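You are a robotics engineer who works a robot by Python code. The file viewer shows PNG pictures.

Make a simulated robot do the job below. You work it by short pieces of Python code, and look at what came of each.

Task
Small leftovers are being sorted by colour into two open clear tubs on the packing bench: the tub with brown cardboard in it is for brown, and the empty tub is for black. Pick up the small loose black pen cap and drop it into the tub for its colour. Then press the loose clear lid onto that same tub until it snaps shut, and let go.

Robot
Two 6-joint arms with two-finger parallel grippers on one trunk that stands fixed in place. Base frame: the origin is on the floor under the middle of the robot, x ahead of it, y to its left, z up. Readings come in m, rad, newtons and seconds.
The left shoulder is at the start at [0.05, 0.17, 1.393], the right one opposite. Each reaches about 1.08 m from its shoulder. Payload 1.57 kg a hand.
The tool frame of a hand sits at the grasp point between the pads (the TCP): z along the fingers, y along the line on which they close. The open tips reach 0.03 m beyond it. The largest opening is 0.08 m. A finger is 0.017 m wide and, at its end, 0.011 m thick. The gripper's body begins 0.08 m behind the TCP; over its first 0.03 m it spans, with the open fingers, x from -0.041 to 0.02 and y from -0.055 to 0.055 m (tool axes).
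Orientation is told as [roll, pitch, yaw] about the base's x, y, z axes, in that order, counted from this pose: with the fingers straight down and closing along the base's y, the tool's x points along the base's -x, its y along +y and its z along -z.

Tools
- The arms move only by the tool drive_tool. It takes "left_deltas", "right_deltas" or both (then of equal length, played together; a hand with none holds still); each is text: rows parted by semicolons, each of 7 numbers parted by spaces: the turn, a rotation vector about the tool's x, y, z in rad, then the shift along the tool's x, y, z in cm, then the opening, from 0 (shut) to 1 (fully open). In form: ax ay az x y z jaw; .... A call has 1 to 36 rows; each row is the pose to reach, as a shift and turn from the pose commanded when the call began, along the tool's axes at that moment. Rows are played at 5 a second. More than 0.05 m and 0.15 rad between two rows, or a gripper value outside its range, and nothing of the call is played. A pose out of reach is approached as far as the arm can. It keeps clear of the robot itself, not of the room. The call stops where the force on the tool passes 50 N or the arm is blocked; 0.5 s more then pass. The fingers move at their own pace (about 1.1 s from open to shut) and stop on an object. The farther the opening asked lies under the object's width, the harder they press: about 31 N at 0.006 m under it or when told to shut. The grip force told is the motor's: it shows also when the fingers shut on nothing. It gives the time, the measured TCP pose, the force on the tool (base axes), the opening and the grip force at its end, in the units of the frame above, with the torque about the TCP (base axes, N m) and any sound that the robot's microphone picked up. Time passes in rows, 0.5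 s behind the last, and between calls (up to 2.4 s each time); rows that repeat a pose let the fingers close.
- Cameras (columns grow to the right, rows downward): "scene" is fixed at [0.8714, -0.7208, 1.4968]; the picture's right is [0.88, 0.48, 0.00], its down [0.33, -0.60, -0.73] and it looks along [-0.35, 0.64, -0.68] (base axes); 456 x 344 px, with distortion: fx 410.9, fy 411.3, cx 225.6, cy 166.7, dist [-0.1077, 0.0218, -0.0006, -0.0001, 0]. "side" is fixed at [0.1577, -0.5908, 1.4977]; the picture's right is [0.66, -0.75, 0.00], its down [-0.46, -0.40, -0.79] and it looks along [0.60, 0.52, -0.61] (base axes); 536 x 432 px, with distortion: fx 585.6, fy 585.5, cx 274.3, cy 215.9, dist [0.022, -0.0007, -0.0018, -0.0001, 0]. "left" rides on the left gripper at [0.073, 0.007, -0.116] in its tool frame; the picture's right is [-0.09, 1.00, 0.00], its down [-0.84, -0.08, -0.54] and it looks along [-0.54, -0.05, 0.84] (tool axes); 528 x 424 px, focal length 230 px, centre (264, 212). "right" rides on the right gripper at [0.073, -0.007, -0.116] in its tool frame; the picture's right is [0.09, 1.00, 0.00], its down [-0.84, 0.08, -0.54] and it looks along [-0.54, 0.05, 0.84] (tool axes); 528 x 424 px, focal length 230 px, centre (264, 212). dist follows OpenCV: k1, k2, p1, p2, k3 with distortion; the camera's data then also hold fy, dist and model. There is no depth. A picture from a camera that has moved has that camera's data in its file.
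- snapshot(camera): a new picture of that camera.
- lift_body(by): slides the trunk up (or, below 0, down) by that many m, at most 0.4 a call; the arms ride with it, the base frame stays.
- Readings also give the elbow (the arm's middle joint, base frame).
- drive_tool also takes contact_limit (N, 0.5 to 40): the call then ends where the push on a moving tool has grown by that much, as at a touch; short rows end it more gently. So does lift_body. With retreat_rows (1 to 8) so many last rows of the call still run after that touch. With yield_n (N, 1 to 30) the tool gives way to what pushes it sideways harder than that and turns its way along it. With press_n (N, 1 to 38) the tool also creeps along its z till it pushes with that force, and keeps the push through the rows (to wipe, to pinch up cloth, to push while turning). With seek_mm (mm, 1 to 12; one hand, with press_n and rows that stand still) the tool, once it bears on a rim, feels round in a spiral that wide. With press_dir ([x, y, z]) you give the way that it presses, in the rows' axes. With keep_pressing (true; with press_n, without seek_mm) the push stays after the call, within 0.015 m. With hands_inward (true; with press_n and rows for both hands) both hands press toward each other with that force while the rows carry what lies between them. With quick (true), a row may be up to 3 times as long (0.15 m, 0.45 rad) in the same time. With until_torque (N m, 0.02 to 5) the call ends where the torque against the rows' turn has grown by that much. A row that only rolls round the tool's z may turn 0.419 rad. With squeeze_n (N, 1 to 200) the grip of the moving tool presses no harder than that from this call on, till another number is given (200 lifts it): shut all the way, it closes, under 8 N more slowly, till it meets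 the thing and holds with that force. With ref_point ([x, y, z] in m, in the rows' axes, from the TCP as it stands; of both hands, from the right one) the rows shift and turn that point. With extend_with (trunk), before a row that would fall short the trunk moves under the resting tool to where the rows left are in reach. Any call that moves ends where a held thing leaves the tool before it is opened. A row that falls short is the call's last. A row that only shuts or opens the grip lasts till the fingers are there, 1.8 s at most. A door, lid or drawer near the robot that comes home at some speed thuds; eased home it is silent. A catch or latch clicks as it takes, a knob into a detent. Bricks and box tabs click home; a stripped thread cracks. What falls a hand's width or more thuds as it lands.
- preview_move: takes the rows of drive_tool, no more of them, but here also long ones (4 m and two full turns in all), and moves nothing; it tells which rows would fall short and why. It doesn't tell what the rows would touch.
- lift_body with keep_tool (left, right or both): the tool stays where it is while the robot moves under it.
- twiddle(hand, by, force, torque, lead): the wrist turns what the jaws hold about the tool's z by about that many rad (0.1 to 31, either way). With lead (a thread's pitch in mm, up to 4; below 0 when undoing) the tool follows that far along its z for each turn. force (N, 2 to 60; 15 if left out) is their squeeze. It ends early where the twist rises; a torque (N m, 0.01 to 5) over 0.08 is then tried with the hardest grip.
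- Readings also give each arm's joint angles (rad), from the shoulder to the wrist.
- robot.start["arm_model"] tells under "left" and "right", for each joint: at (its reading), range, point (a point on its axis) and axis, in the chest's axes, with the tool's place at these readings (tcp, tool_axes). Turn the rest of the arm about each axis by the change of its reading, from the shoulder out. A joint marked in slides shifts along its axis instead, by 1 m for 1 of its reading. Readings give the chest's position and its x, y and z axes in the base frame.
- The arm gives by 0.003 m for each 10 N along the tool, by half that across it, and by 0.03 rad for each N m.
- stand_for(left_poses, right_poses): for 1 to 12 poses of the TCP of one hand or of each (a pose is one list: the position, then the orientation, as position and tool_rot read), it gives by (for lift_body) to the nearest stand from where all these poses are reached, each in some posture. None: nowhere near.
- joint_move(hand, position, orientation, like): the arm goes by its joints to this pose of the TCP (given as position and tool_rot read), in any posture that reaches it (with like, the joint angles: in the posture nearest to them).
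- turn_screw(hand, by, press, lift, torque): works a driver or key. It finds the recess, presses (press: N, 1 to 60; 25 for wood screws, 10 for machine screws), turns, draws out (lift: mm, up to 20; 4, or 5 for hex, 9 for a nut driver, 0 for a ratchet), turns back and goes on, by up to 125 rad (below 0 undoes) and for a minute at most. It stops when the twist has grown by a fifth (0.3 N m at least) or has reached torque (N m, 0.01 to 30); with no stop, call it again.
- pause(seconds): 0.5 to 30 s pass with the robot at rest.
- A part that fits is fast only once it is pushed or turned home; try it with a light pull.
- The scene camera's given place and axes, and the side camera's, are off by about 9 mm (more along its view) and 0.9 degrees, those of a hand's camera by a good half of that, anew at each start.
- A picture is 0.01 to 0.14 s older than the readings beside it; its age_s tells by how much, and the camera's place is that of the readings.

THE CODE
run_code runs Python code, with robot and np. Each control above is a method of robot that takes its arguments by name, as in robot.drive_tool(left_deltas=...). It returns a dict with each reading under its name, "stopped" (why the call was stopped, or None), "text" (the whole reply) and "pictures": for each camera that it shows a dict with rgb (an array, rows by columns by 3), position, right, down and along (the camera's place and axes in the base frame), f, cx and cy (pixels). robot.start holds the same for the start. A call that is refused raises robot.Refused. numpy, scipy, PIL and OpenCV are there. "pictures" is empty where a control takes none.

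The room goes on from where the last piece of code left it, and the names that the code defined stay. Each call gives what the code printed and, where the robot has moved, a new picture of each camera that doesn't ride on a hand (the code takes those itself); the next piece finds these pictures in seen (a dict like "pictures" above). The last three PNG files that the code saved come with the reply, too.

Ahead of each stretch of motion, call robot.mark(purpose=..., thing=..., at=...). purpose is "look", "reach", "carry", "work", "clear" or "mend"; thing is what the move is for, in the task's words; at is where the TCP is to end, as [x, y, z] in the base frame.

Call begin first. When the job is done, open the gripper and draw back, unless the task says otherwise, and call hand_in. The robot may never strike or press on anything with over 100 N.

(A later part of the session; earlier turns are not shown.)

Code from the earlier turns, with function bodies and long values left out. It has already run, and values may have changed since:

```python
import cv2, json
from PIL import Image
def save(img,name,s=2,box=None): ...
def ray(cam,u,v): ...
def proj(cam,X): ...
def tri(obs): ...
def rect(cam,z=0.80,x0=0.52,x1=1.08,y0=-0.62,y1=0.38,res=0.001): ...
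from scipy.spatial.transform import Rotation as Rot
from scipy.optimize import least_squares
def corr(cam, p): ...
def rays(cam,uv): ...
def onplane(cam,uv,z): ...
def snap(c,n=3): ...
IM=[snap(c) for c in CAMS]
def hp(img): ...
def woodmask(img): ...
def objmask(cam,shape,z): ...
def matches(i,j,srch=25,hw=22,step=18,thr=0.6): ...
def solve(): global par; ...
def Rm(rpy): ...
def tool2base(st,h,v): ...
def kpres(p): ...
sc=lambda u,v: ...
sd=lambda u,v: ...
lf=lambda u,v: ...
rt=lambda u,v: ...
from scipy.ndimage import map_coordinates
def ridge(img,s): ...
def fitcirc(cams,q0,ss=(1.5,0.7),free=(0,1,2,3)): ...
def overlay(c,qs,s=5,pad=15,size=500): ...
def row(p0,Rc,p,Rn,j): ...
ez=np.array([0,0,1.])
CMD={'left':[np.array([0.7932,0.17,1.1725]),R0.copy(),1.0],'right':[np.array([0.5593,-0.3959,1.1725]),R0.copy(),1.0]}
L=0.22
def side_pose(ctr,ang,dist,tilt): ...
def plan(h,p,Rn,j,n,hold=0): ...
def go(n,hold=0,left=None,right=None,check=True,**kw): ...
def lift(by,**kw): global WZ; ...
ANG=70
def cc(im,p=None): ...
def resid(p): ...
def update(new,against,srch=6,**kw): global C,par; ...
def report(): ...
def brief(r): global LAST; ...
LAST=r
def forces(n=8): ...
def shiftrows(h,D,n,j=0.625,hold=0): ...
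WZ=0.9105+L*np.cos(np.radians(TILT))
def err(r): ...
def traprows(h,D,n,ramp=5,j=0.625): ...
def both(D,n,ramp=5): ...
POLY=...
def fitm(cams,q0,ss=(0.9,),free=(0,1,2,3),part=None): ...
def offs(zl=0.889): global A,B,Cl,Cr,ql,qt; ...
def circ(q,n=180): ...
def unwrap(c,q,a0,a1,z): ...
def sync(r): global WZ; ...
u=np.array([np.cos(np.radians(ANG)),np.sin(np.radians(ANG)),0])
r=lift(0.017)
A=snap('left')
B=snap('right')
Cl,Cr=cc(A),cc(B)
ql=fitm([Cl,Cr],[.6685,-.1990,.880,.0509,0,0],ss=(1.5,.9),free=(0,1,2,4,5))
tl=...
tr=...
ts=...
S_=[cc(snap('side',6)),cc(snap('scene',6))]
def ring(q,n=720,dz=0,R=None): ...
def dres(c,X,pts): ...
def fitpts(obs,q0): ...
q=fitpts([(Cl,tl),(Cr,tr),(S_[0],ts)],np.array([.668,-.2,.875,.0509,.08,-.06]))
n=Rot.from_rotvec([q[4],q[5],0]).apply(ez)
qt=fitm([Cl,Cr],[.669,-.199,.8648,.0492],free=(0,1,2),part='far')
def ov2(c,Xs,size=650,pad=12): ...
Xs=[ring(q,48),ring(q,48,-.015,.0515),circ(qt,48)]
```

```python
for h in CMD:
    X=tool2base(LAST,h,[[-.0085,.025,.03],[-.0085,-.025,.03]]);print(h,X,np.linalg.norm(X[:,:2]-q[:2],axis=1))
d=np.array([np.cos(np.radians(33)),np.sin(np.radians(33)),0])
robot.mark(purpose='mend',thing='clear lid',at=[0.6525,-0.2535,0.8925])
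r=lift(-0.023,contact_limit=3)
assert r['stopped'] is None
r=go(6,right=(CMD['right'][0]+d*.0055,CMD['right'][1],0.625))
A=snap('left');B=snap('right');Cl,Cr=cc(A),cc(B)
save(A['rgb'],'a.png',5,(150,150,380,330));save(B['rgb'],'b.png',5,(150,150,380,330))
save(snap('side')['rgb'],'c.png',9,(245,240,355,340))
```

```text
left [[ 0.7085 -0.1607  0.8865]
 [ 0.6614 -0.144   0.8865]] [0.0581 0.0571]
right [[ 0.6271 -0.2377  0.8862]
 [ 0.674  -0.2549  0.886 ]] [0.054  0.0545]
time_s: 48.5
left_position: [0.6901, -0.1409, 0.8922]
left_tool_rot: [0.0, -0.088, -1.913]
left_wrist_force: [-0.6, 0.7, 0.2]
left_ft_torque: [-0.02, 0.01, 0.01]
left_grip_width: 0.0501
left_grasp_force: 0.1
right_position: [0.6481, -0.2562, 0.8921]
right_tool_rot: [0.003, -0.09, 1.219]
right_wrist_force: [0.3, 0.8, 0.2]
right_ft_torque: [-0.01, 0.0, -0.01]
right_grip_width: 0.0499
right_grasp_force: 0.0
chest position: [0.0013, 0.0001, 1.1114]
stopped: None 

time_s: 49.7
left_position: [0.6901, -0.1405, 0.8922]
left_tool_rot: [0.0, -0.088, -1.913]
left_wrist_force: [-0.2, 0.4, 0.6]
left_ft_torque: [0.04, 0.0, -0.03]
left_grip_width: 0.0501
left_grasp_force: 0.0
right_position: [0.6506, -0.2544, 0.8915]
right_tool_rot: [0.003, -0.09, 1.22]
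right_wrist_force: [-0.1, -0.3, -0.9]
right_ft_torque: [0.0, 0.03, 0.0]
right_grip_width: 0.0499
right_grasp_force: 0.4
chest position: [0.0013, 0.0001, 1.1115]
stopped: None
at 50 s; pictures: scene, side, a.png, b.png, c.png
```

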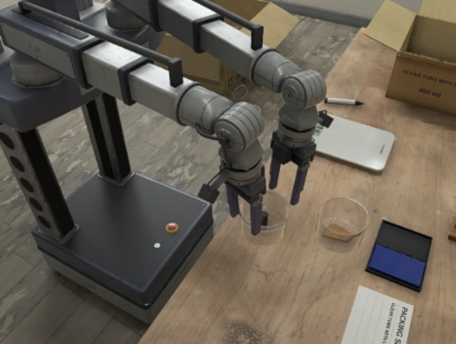

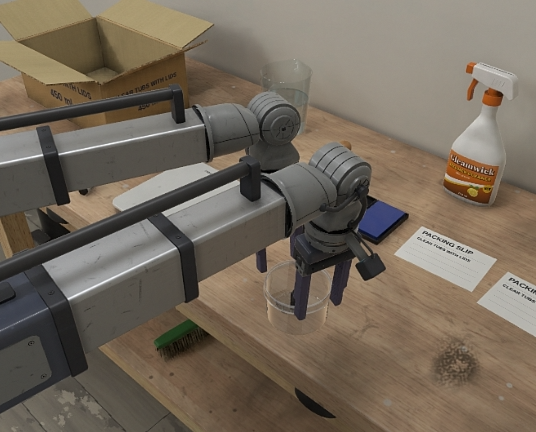

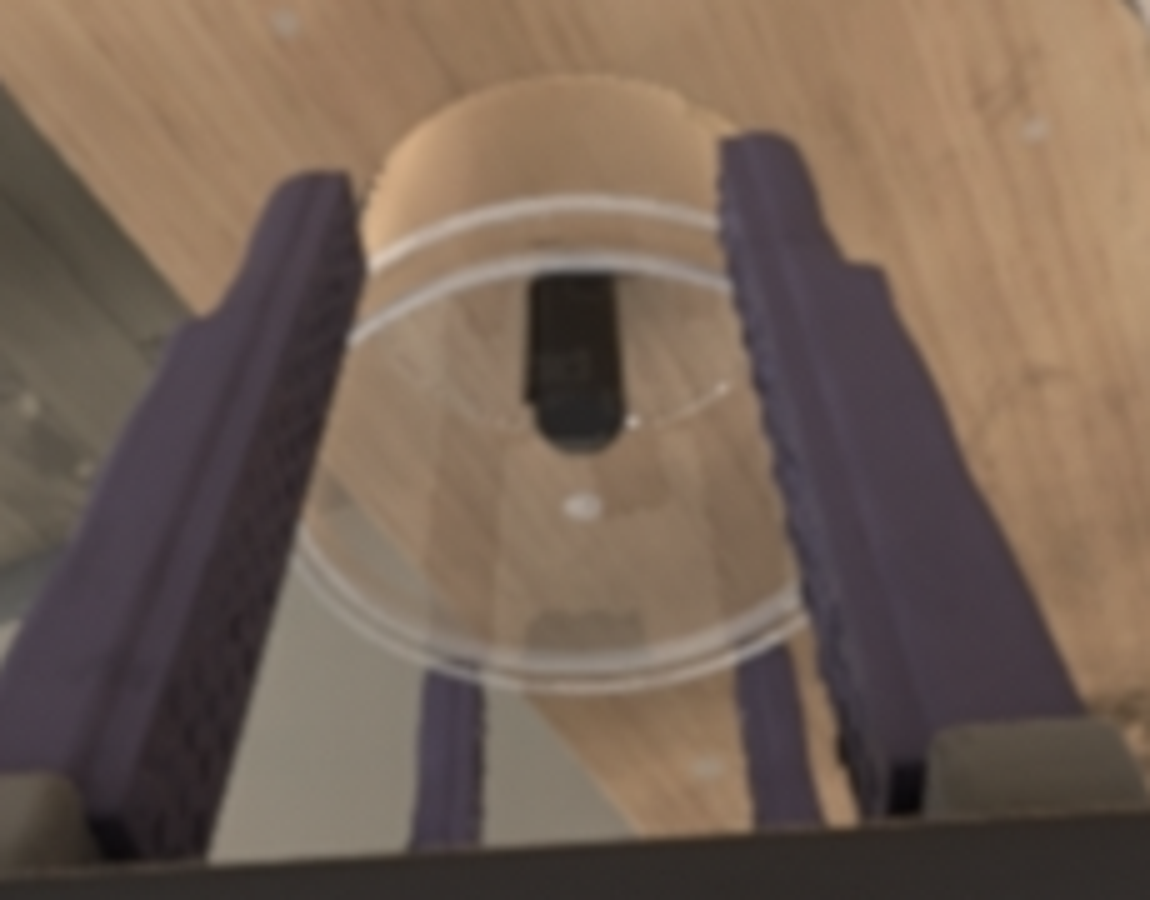

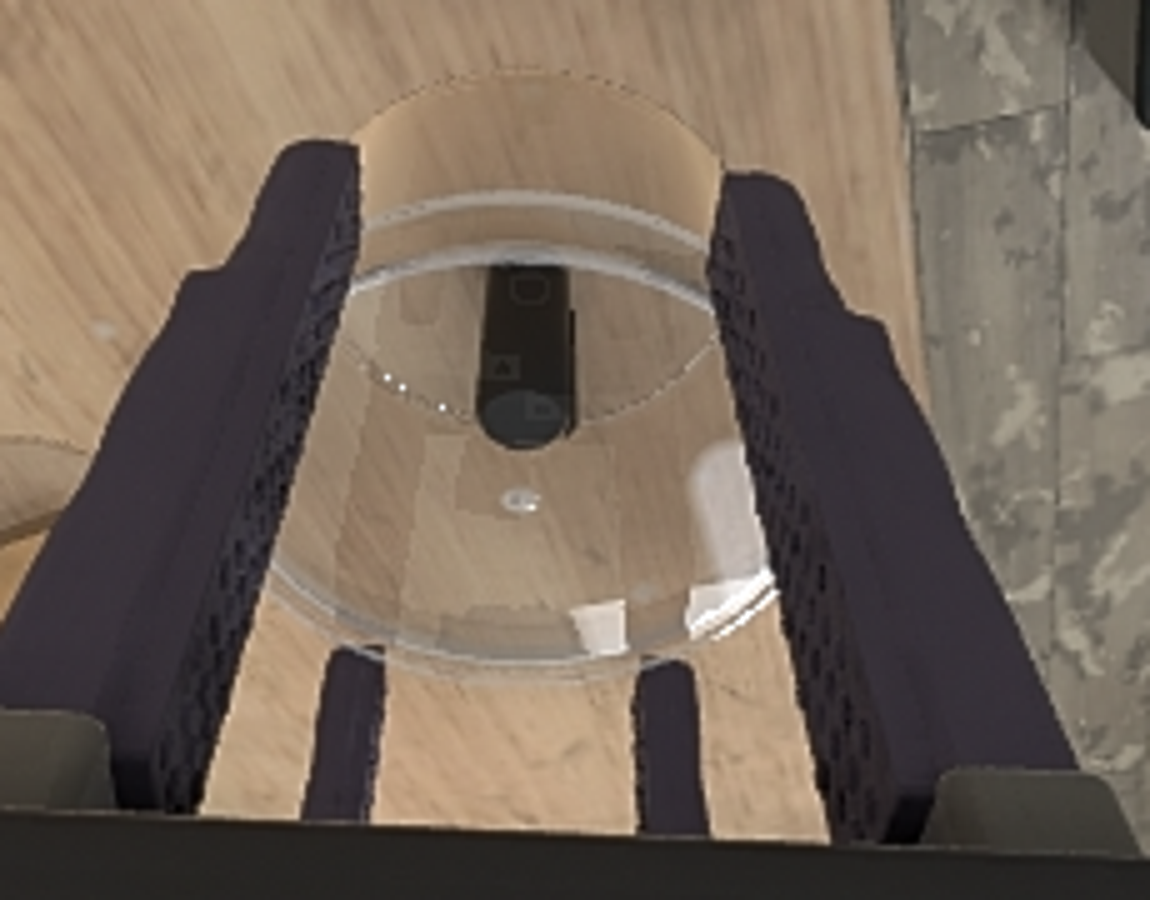

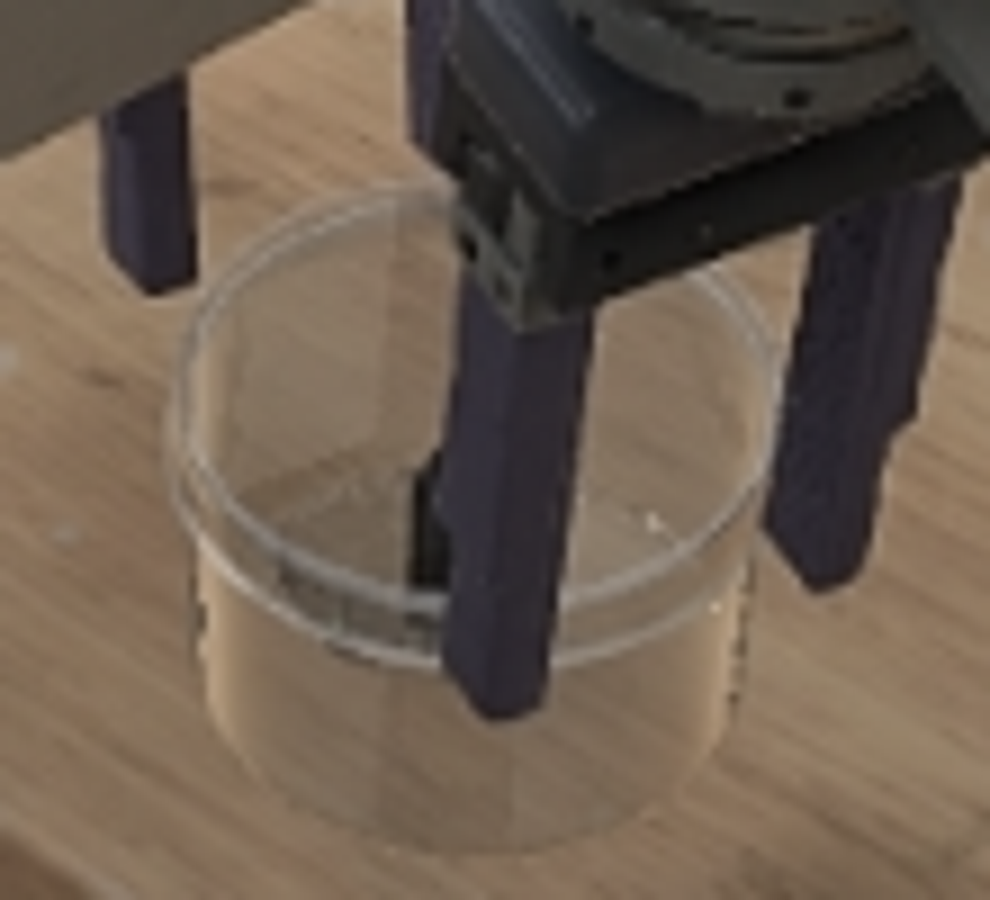

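```python
print(tri([(Cl,581/5+149.5,506/5+149.5),(Cr,520/5+149.5,500/5+149.5)]))
ql=fitm([Cl,Cr],[.6695,-.1990,.8705,.0509]);print(ql)
ql6=fitm([Cl,Cr],np.r_[ql,0,0],free=(0,1,2,4,5));print(ql6)
qt=fitm([Cl,Cr],[.669,-.199,.8648,.0492],free=(0,1,2),part='far');print(qt)
PRE=[cc(snap('side',8)),cc(snap('scene',8))]
print(fitcirc(PRE,ql,ss=(.7,))[0], fitcirc(PRE,[ql[0],ql[1],ql[2]-.015,.0515],ss=(.7,),free=(2,))[0])
print('cap',tri([(Cl,581/5+149.5,424/5+149.5),(Cr,522/5+149.5,420/5+149.5)]))
Xs=[circ(ql,48),circ(ql-[0,0,.015,-.0006],48),circ(qt,48)]
save(np.vstack([np.hstack([ov2(c,Xs) for c in cs]) for cs in((Cl,Cr),PRE)]),'a.png',1)
```

```text
(array([ 0.6692, -0.1986,  0.8678]), [array([ 1.2, -0.1]), array([1.2, 0.1])])
[ 0.6693 -0.1986  0.8688  0.0511]
[ 0.6693 -0.1986  0.8688  0.0511 -0.      0.0002]
[ 0.6685 -0.1975  0.8647  0.0492]
[ 0.6705 -0.1973  0.8662  0.0508] [ 0.6693 -0.1986  0.8527  0.0515]
cap (array([ 0.6696, -0.1986,  0.8479]), [array([ 0.9, -0.1]), array([0.9, 0.1])])
at 50 s; pictures: a.png
```

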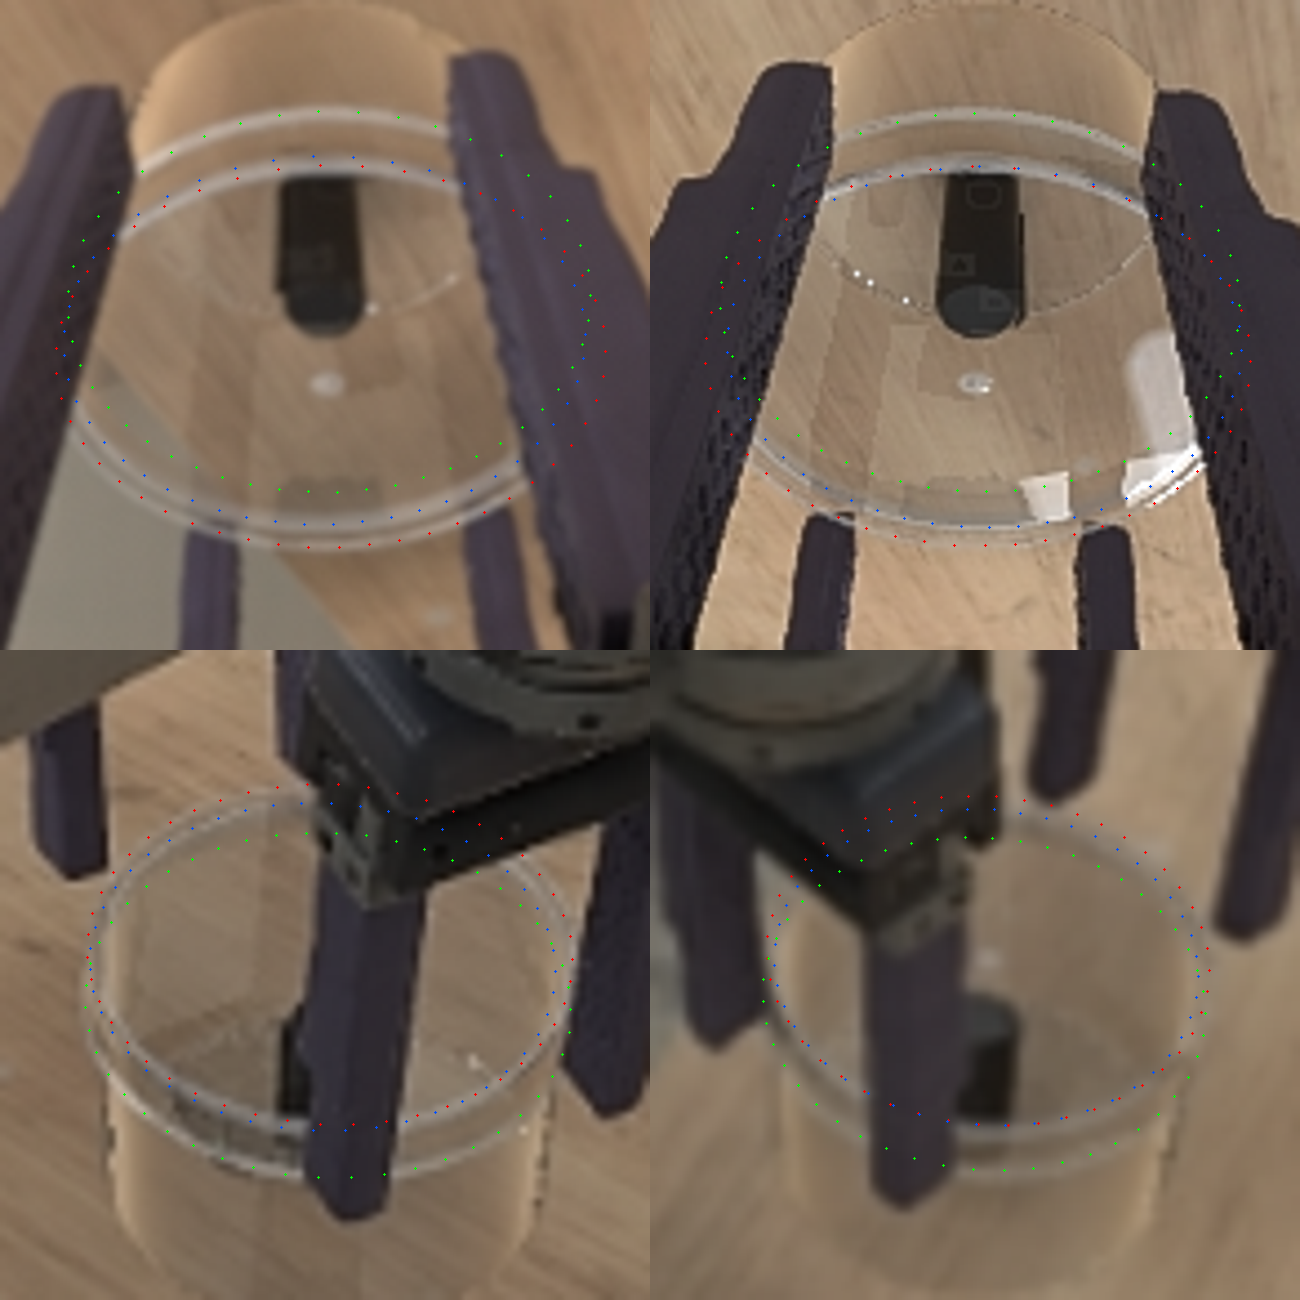

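```python
ctr=np.array([0.6693,-0.1988])
pl,Rl=side_pose(ctr,ANG,0.017,6.5)
robot.mark(purpose='reach',thing='clear lid',at=[pl[0],pl[1],0.905])
r=go(2,right=(CMD['right'][0]-d*.004,CMD['right'][1],0.625))
r=lift(0.0125);err(r)
WZ=CMD['left'][0][2]-L*CMD['left'][1][2,2]
pl,Rl=side_pose(ctr,ANG,0.017,6.5);pr,Rr=side_pose(ctr,ANG+180,0.017,6.5)
r=go(5,left=(pl,Rl,0.625),right=(pr,Rr,0.625));err(r)
for h in CMD:
    X=tool2base(r,h,[[.0085,.03,.03],[.0085,-.03,.03]]);print(h,X,np.linalg.norm(X[:,:2]-ctr,axis=1))
A=snap('left');B=snap('right');Cl,Cr=cc(A),cc(B)
POLY['left'][:2,1]=150;POLY['right'][:2,1]=150
print(fitm([Cl,Cr],np.r_[ql,0,0],free=(0,1,2,4,5)))
save(A['rgb'],'a.png',4,(150,130,380,310));save(B['rgb'],'b.png',4,(150,130,380,310))
save(snap('side')['rgb'],'c.png',9,(245,240,355,340))
```

```text
time_s: 50.6
left_position: [0.6901, -0.1405, 0.8922]
left_tool_rot: [0.0, -0.088, -1.913]
left_wrist_force: [0.9, -0.8, 0.3]
left_ft_torque: [0.01, -0.02, -0.03]
left_grip_width: 0.0501
left_grasp_force: 0.1
right_position: [0.6482, -0.2563, 0.8912]
right_tool_rot: [0.003, -0.09, 1.221]
right_wrist_force: [-0.2, -0.7, -0.5]
right_ft_torque: [0.0, 0.02, 0.01]
right_grip_width: 0.0499
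right_grasp_force: 0.1
chest position: [0.0013, 0.0001, 1.1115]
stopped: None 

time_s: 51.3
left_position: [0.6899, -0.1409, 0.9053]
left_tool_rot: [0.0, -0.088, -1.913]
left_wrist_force: [0.9, 0.4, 0.3]
left_ft_torque: [0.06, 0.0, 0.0]
left_grip_width: 0.0501
left_grasp_force: 0.1
right_position: [0.6487, -0.2552, 0.9059]
right_tool_rot: [0.003, -0.09, 1.221]
right_wrist_force: [0.1, 0.6, 0.0]
right_ft_torque: [0.01, 0.01, -0.02]
right_grip_width: 0.0499
right_grasp_force: 0.1
chest position: [0.001, -0.0006, 1.1251]
stopped: None 

err mm [[ 1.2  0.9  0.8]
 [-0.6  0.5 -0.2]]
time_s: 52.8
left_position: [0.6807, -0.1711, 0.9047]
left_tool_rot: [0.0, -0.127, -1.922]
left_wrist_force: [0.9, 4.0, -2.4]
left_ft_torque: [-0.35, 0.01, -0.03]
left_grip_width: 0.0501
left_grasp_force: 0.1
right_position: [0.6579, -0.2267, 0.9042]
right_tool_rot: [0.003, -0.127, 1.221]
right_wrist_force: [-0.6, -4.2, 2.1]
right_ft_torque: [0.43, -0.07, -0.05]
right_grip_width: 0.0499
right_grasp_force: 0.1
chest position: [0.0005, -0.0005, 1.1229]
stopped: None 

err mm [[ 1.5  0.6 -0.4]
 [-1.5 -0.8 -2.6]]
left [[ 0.7105 -0.1771  0.8739]
 [ 0.6541 -0.1564  0.8739]] [0.0465 0.045 ]
right [[ 0.628  -0.2208  0.8735]
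 [ 0.6844 -0.2413  0.8733]] [0.0467 0.0451]
[ 0.6695 -0.1993  0.8703  0.0511 -0.0008  0.0002]
at 53 s; pictures: scene, side, a.png, b.png, c.png
```

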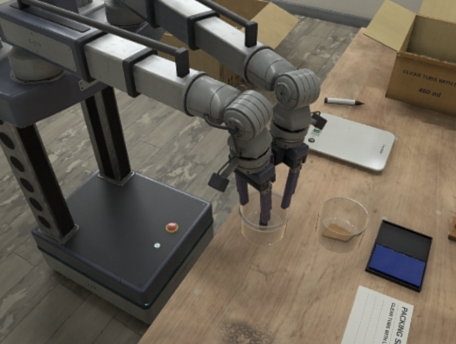

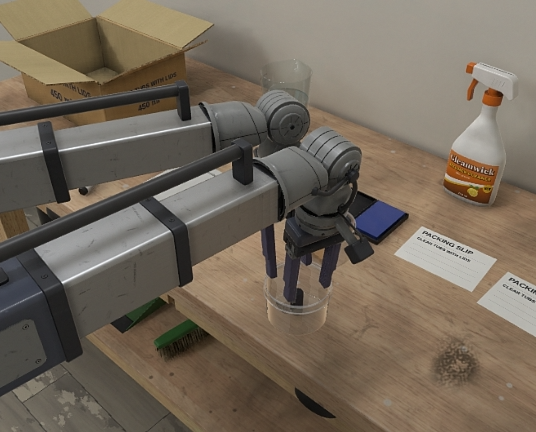

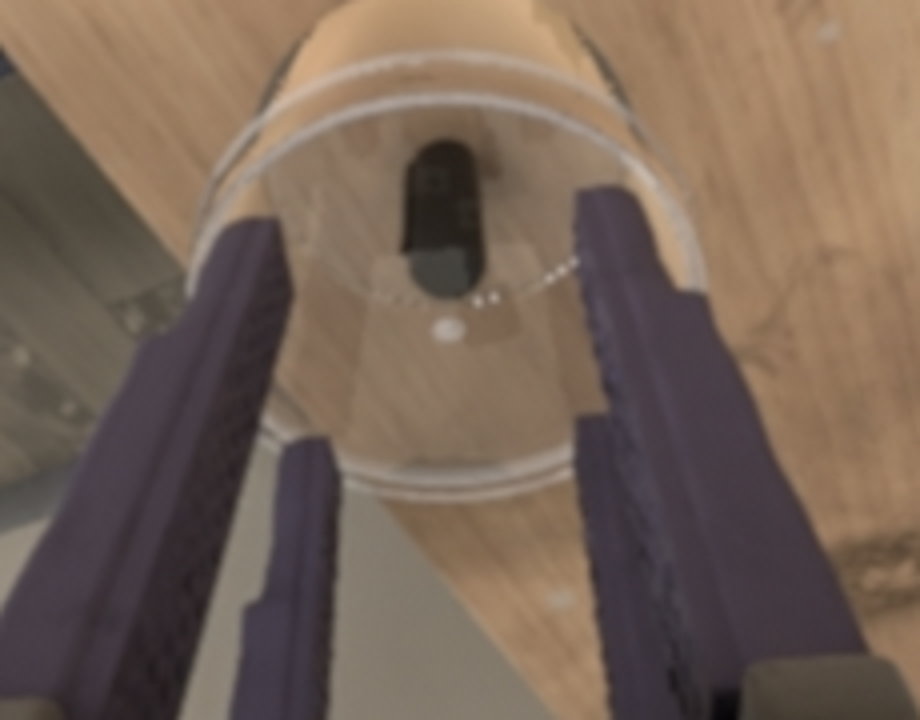

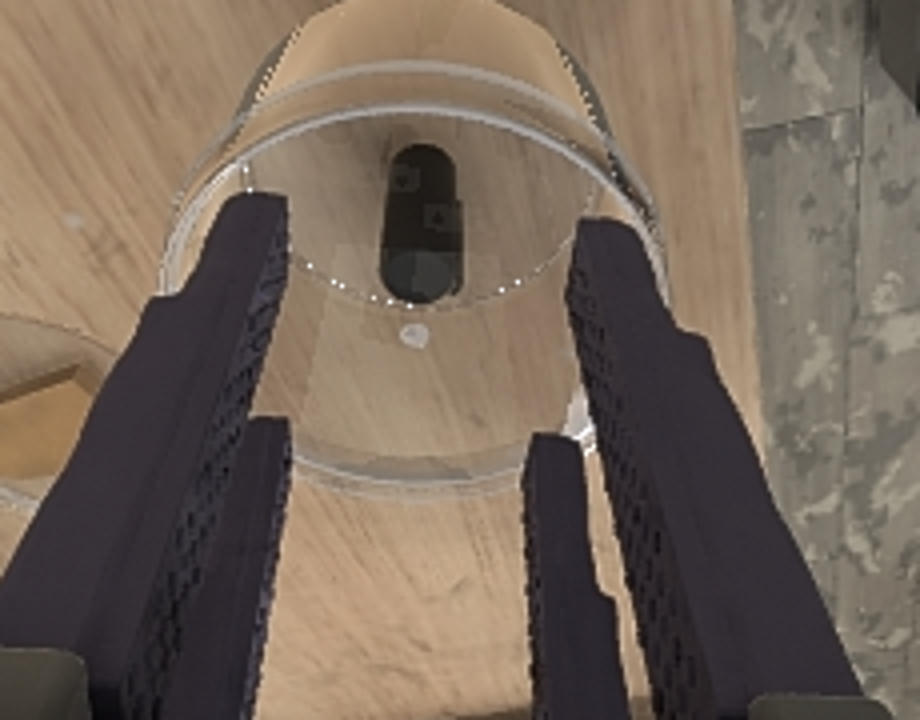

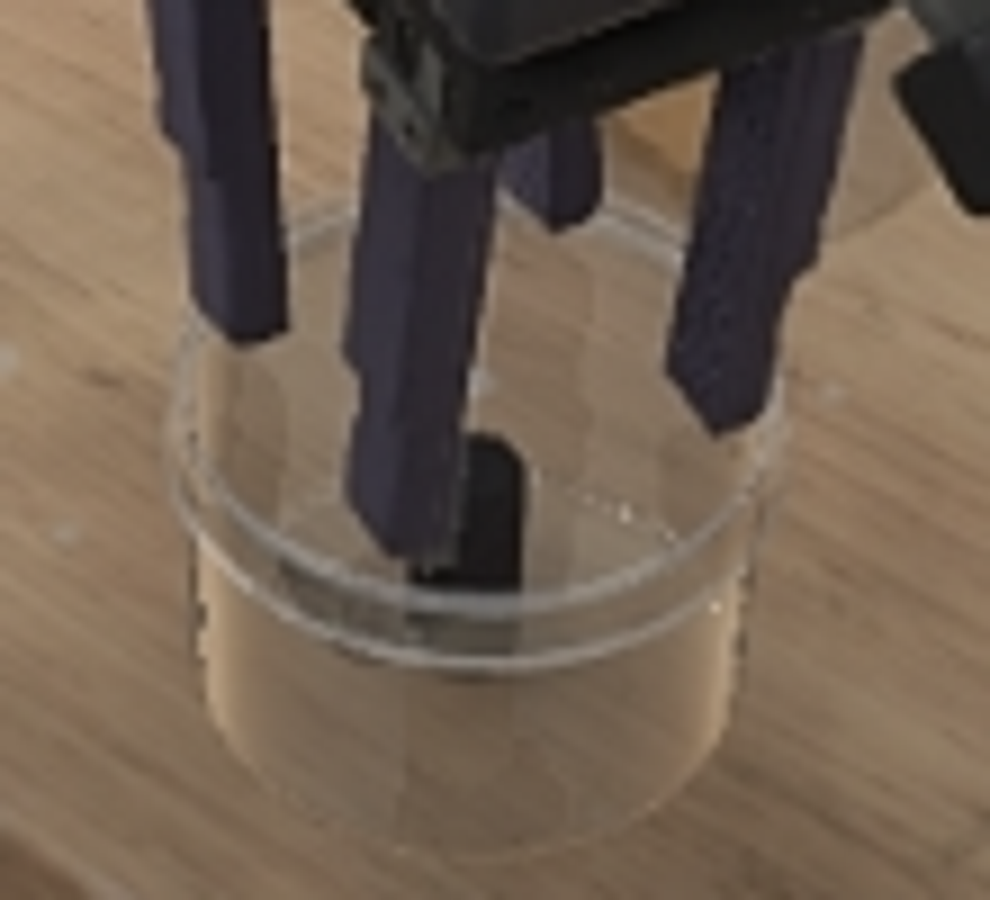

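```python
pl,Rl=side_pose(ctr,ANG,0.018,10.5);pr,Rr=side_pose(ctr,ANG+180,0.018,10.5)
robot.mark(purpose='mend',thing='clear lid',at=[pl[0],pl[1],0.907])
r=go(3,left=(pl-[.0007,0,0],Rl,0.625),right=(pr+[.0007,0,0],Rr,0.625));err(r)
zs=[]
for h in CMD:
    X=tool2base(r,h,[[.0085,.03,.03],[.0085,-.03,.03]]);print(h,X,np.linalg.norm(X[:,:2]-ctr,axis=1));zs+=list(X[:,2])
    assert np.linalg.norm(r[h+'_wrist_force'])<2.2 and np.linalg.norm(X[:,:2]-ctr,axis=1).max()<0.05
by=0.869-np.mean(zs)-0.004;print(by)
robot.mark(purpose='work',thing='clear lid',at=[pl[0],pl[1],0.898])
r=lift(float(by),contact_limit=30)
save(snap('side')['rgb'],'c.png',9,(245,240,355,340))
```

```text
time_s: 53.9
left_position: [0.6805, -0.1697, 0.9071]
left_tool_rot: [0.003, -0.187, -1.922]
left_wrist_force: [-0.5, 0.7, 1.5]
left_ft_torque: [0.01, 0.0, 0.02]
left_grip_width: 0.0501
left_grasp_force: 0.1
right_position: [0.6579, -0.2286, 0.9082]
right_tool_rot: [0.007, -0.192, 1.22]
right_wrist_force: [-0.2, 0.5, 0.2]
right_ft_torque: [-0.03, -0.01, -0.01]
right_grip_width: 0.0499
right_grasp_force: 0.1
chest position: [0.0005, -0.0006, 1.1232]
stopped: None 

err mm [[ 1.  -0.8 -0.3]
 [-1.2  0.1 -0.8]]
left [[ 0.7097 -0.1774  0.8761]
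 [ 0.6534 -0.1568  0.876 ]] [0.0457 0.0449]
right [[ 0.6286 -0.2207  0.8773]
 [ 0.685  -0.2413  0.8769]] [0.0462 0.0453]
-0.011586441000820177
time_s: 55.1
left_position: [0.6798, -0.1697, 0.8966]
left_tool_rot: [0.005, -0.187, -1.922]
left_wrist_force: [0.8, -0.3, 12.3]
left_ft_torque: [0.05, 0.01, 0.01]
left_grip_width: 0.0501
left_grasp_force: 0.1
right_position: [0.6573, -0.2277, 0.8982]
right_tool_rot: [-0.002, -0.191, 1.222]
right_wrist_force: [1.6, -0.3, 10.2]
right_ft_torque: [-0.05, -0.12, 0.05]
right_grip_width: 0.0499
right_grasp_force: 0.0
chest position: [-0.0003, -0.0007, 1.1125]
heard: snap
stopped: None
at 55 s; pictures: scene, side, c.png
```

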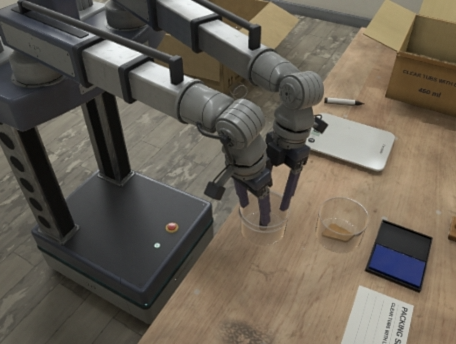

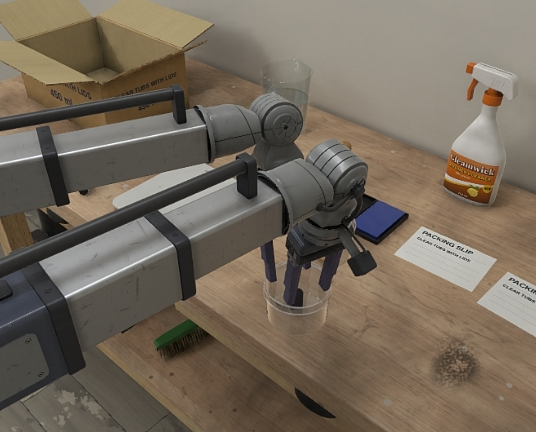

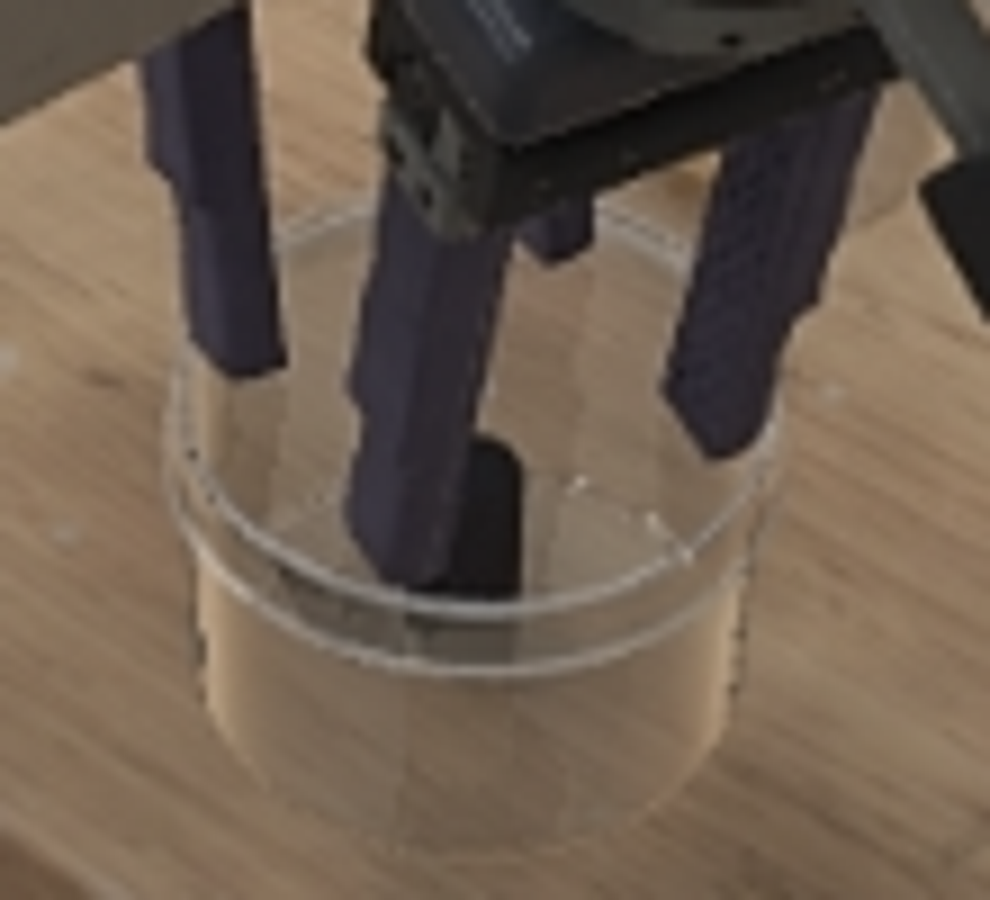

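```python
MID=[cc(snap('side',8)),cc(snap('scene',8))]
robot.mark(purpose='clear',thing='clear lid',at=[0.680,-0.170,0.977])
r=lift(0.08)
A=snap('left',6);B=snap('right',6);Cl,Cr=cc(A),cc(B)
POST=[cc(snap('side',8)),cc(snap('scene',8))]
qf=fitcirc([Cl,Cr],[.6693,-.1988,.868,.0509,0,0],ss=(.7,),free=(0,1,2,4,5))[0];print(qf)
save(np.hstack([A['rgb'][90:250,180:340],B['rgb'][90:250,180:340]]),'a.png',4.5)
save(np.hstack([x[1]['rgb'][180:255,232:298] for x in(PRE,MID,POST)]),'b.png',7)
```

```text
time_s: 56.7
left_position: [0.6796, -0.1692, 0.9745]
left_tool_rot: [0.003, -0.187, -1.922]
left_wrist_force: [0.2, -0.2, -0.2]
left_ft_torque: [-0.02, -0.02, 0.0]
left_grip_width: 0.0501
left_grasp_force: 0.0
right_position: [0.6583, -0.2282, 0.9763]
right_tool_rot: [0.006, -0.191, 1.22]
right_wrist_force: [0.2, 0.3, -0.3]
right_ft_torque: [-0.01, 0.01, 0.03]
right_grip_width: 0.0499
right_grasp_force: 0.0
chest position: [0.0016, -0.001, 1.1921]
stopped: None 

[ 0.669  -0.1989  0.8677  0.0509  0.0001 -0.0003]
at 57 s; pictures: scene, side, a.png, b.png
```

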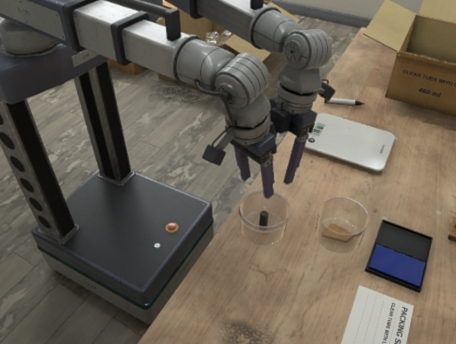

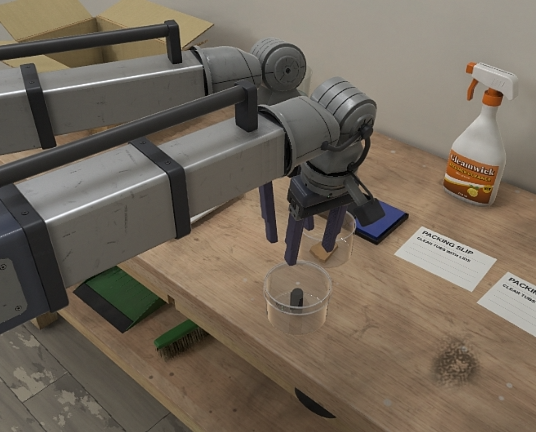

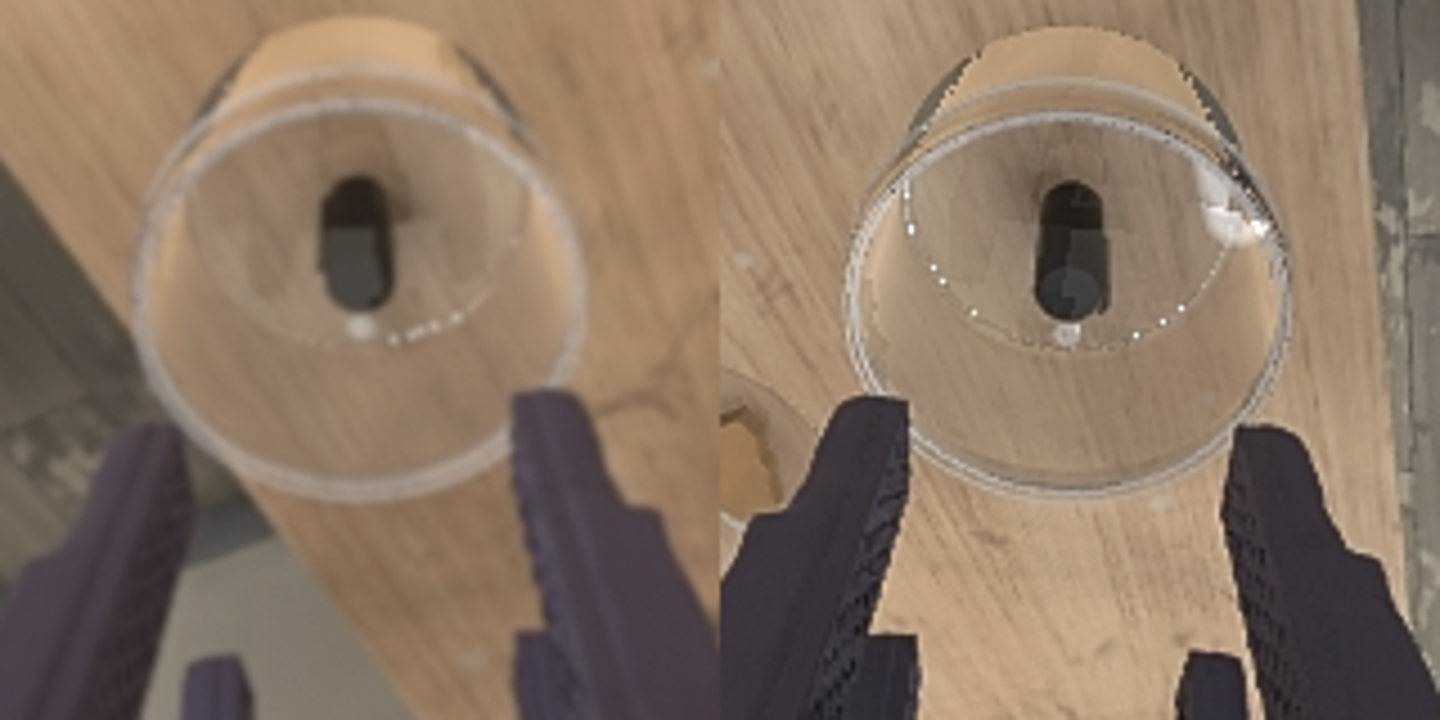

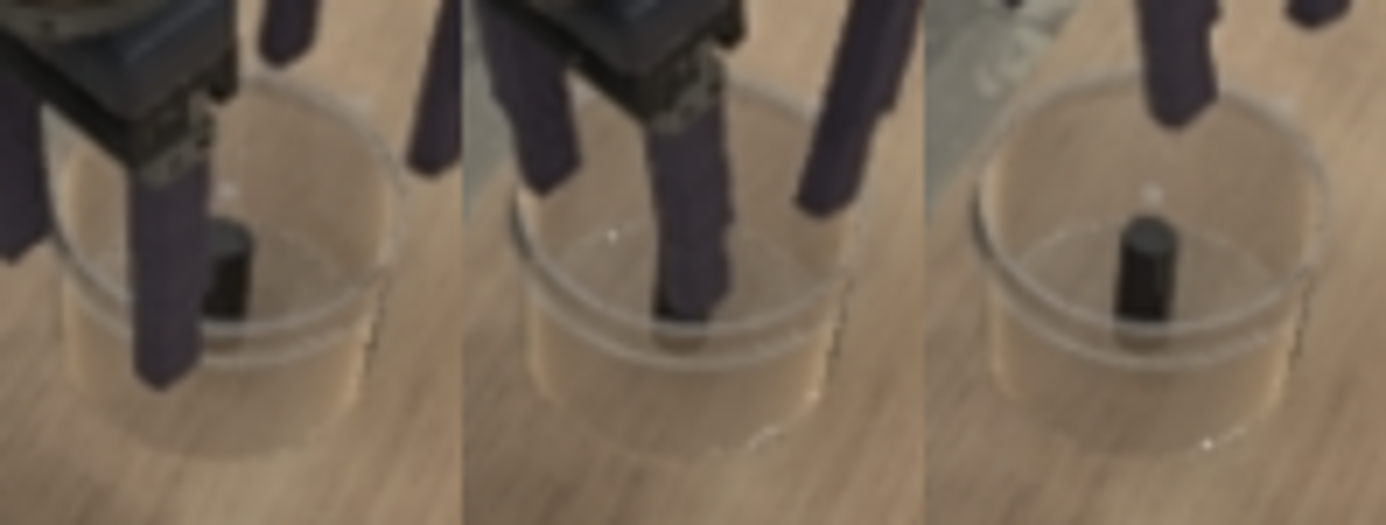

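```python
for nm,x in(('pre',PRE),('mid',MID),('post',POST)):
    c=x[0];rr=ridge(c['rgb'],.8);out=[]
    for a0,a1 in((165,200),(232,262)):
        a=np.radians(np.linspace(a0,a1,60));zs=np.arange(.847,.858,.0001)
        v=[map_coordinates(cv2.GaussianBlur(c['rgb'][...,2].astype(np.float32),(0,0),.8),proj(c,np.stack([.6693+.0515*np.cos(a),-.1986+.0515*np.sin(a),np.full(60,z)],1))[:,::-1].T,order=3).mean() for z in zs]
        out.append(round(zs[np.argmax(v)],4))
    print(nm,out)
save(np.hstack([x[0]['rgb'][255:340,258:338] for x in(PRE,MID,POST)]),'a.png',6)
```

```text
pre [np.float64(0.8542), np.float64(0.8533)]
mid [np.float64(0.8522), np.float64(0.8523)]
post [np.float64(0.8527), np.float64(0.8525)]
at 57 s; pictures: a.png
```

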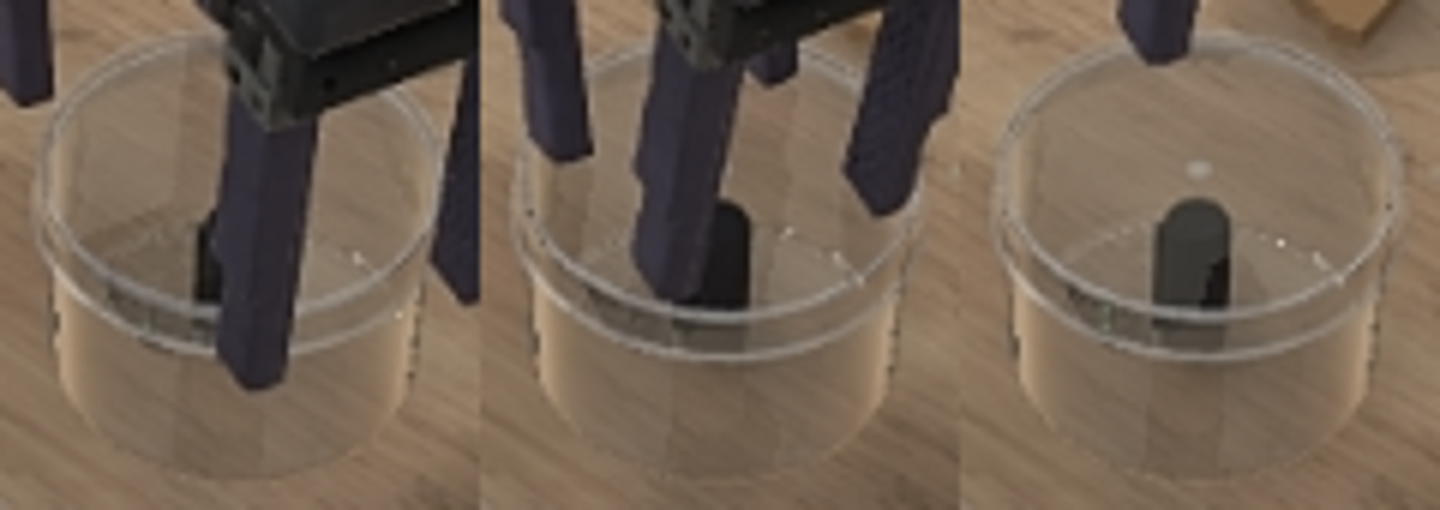

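```python
pl=CMD['left'][0]+[-0.07,0.12,0];pr=CMD['right'][0]+[-0.09,-0.10,0]
robot.mark(purpose='clear',thing='clear lid',at=[float(v) for v in pl])
r=go(7,left=(pl,CMD['left'][1],1.0),right=(pr,CMD['right'][1],1.0))
F=snap('scene');save(np.hstack([IM[0]['rgb'],F['rgb']]),'a.png',1.6)
save(np.hstack([snap('left')['rgb'],snap('right')['rgb']]),'b.png',1.4)
```

```text
time_s: 58.6
left_position: [0.6098, -0.049, 0.9754]
left_tool_rot: [0.002, -0.187, -1.922]
left_wrist_force: [0.2, -0.5, 0.0]
left_ft_torque: [-0.01, 0.0, 0.03]
left_grip_width: 0.08
left_grasp_force: 0.1
right_position: [0.5692, -0.3282, 0.9757]
right_tool_rot: [0.006, -0.191, 1.22]
right_wrist_force: [0.1, 0.0, -0.5]
right_ft_torque: [0.02, -0.03, -0.02]
right_grip_width: 0.0801
right_grasp_force: 0.0
chest position: [0.0002, -0.0001, 1.1929]
stopped: None
at 59 s; pictures: scene, side, a.png, b.png
```

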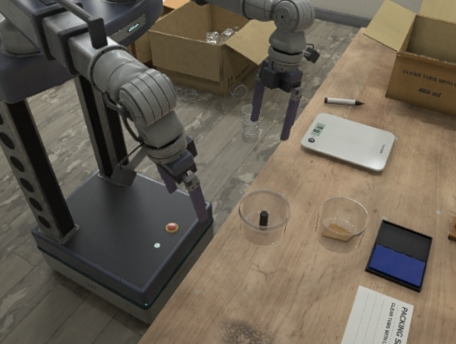

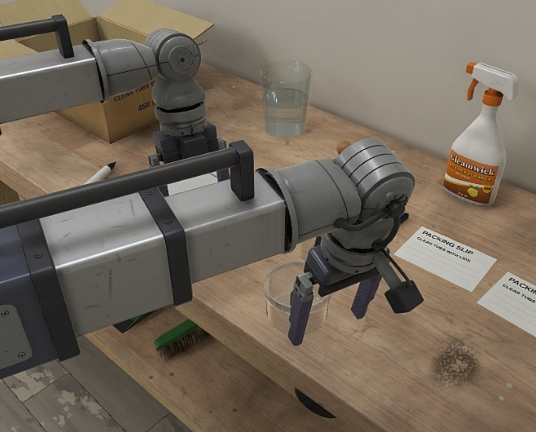

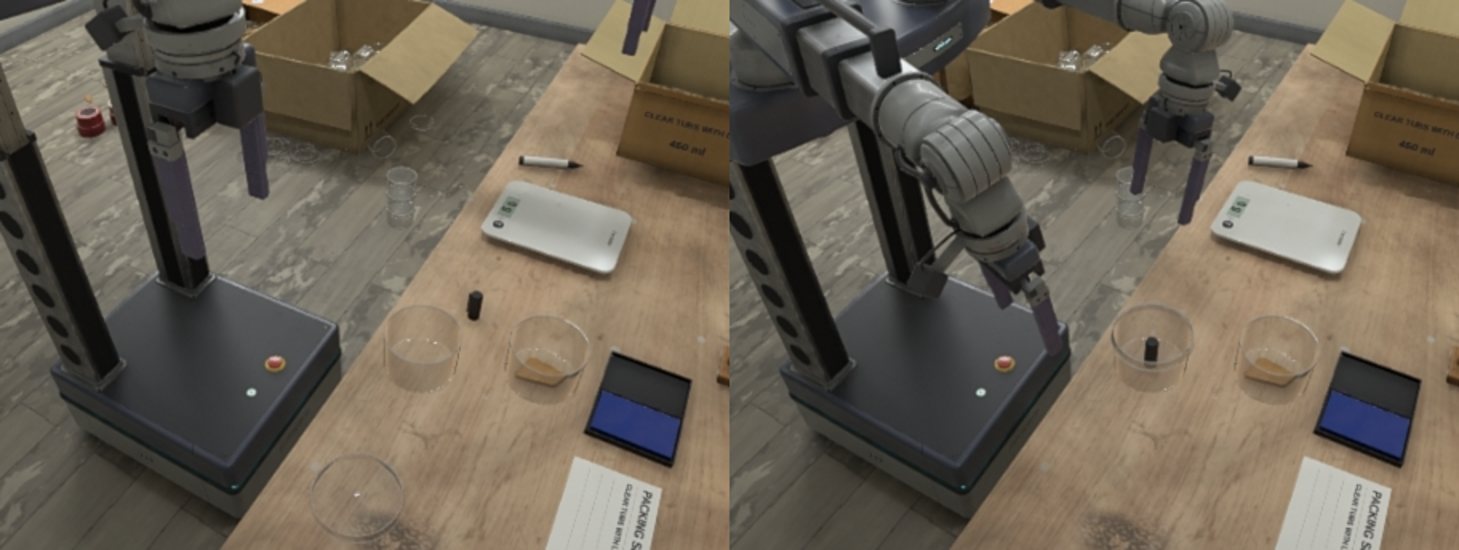

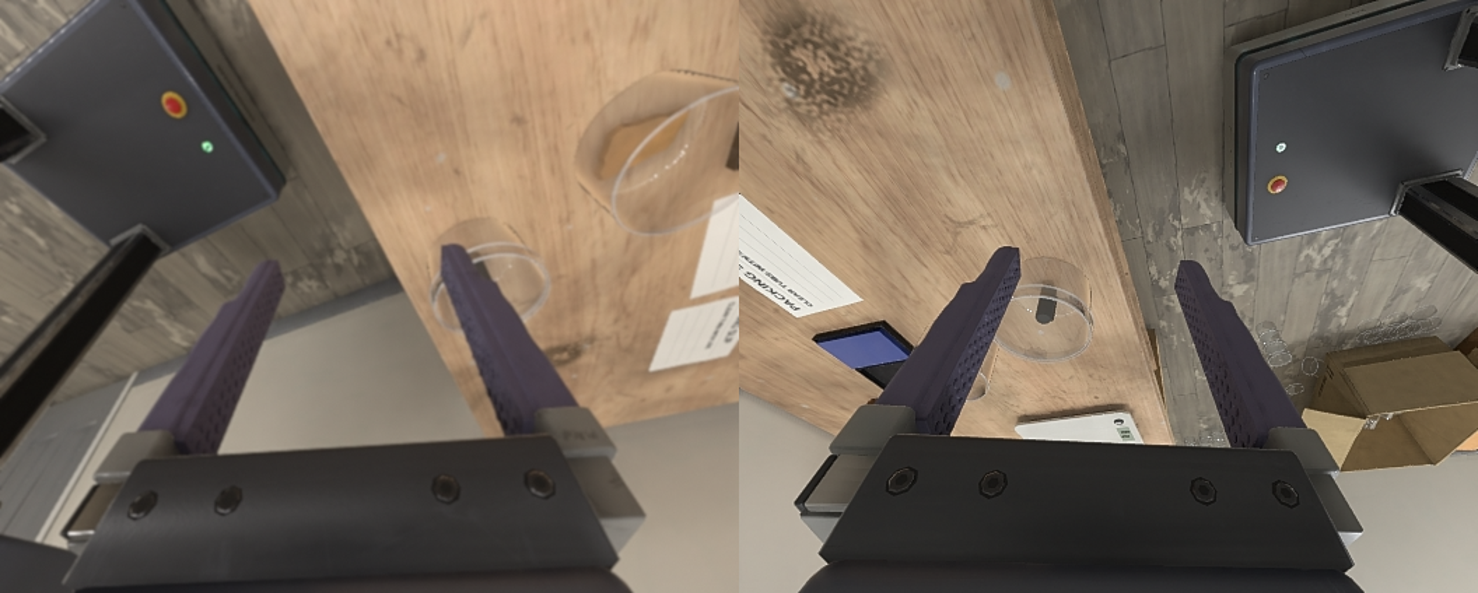

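Request:
hand_in()

```text
Handed in.
```

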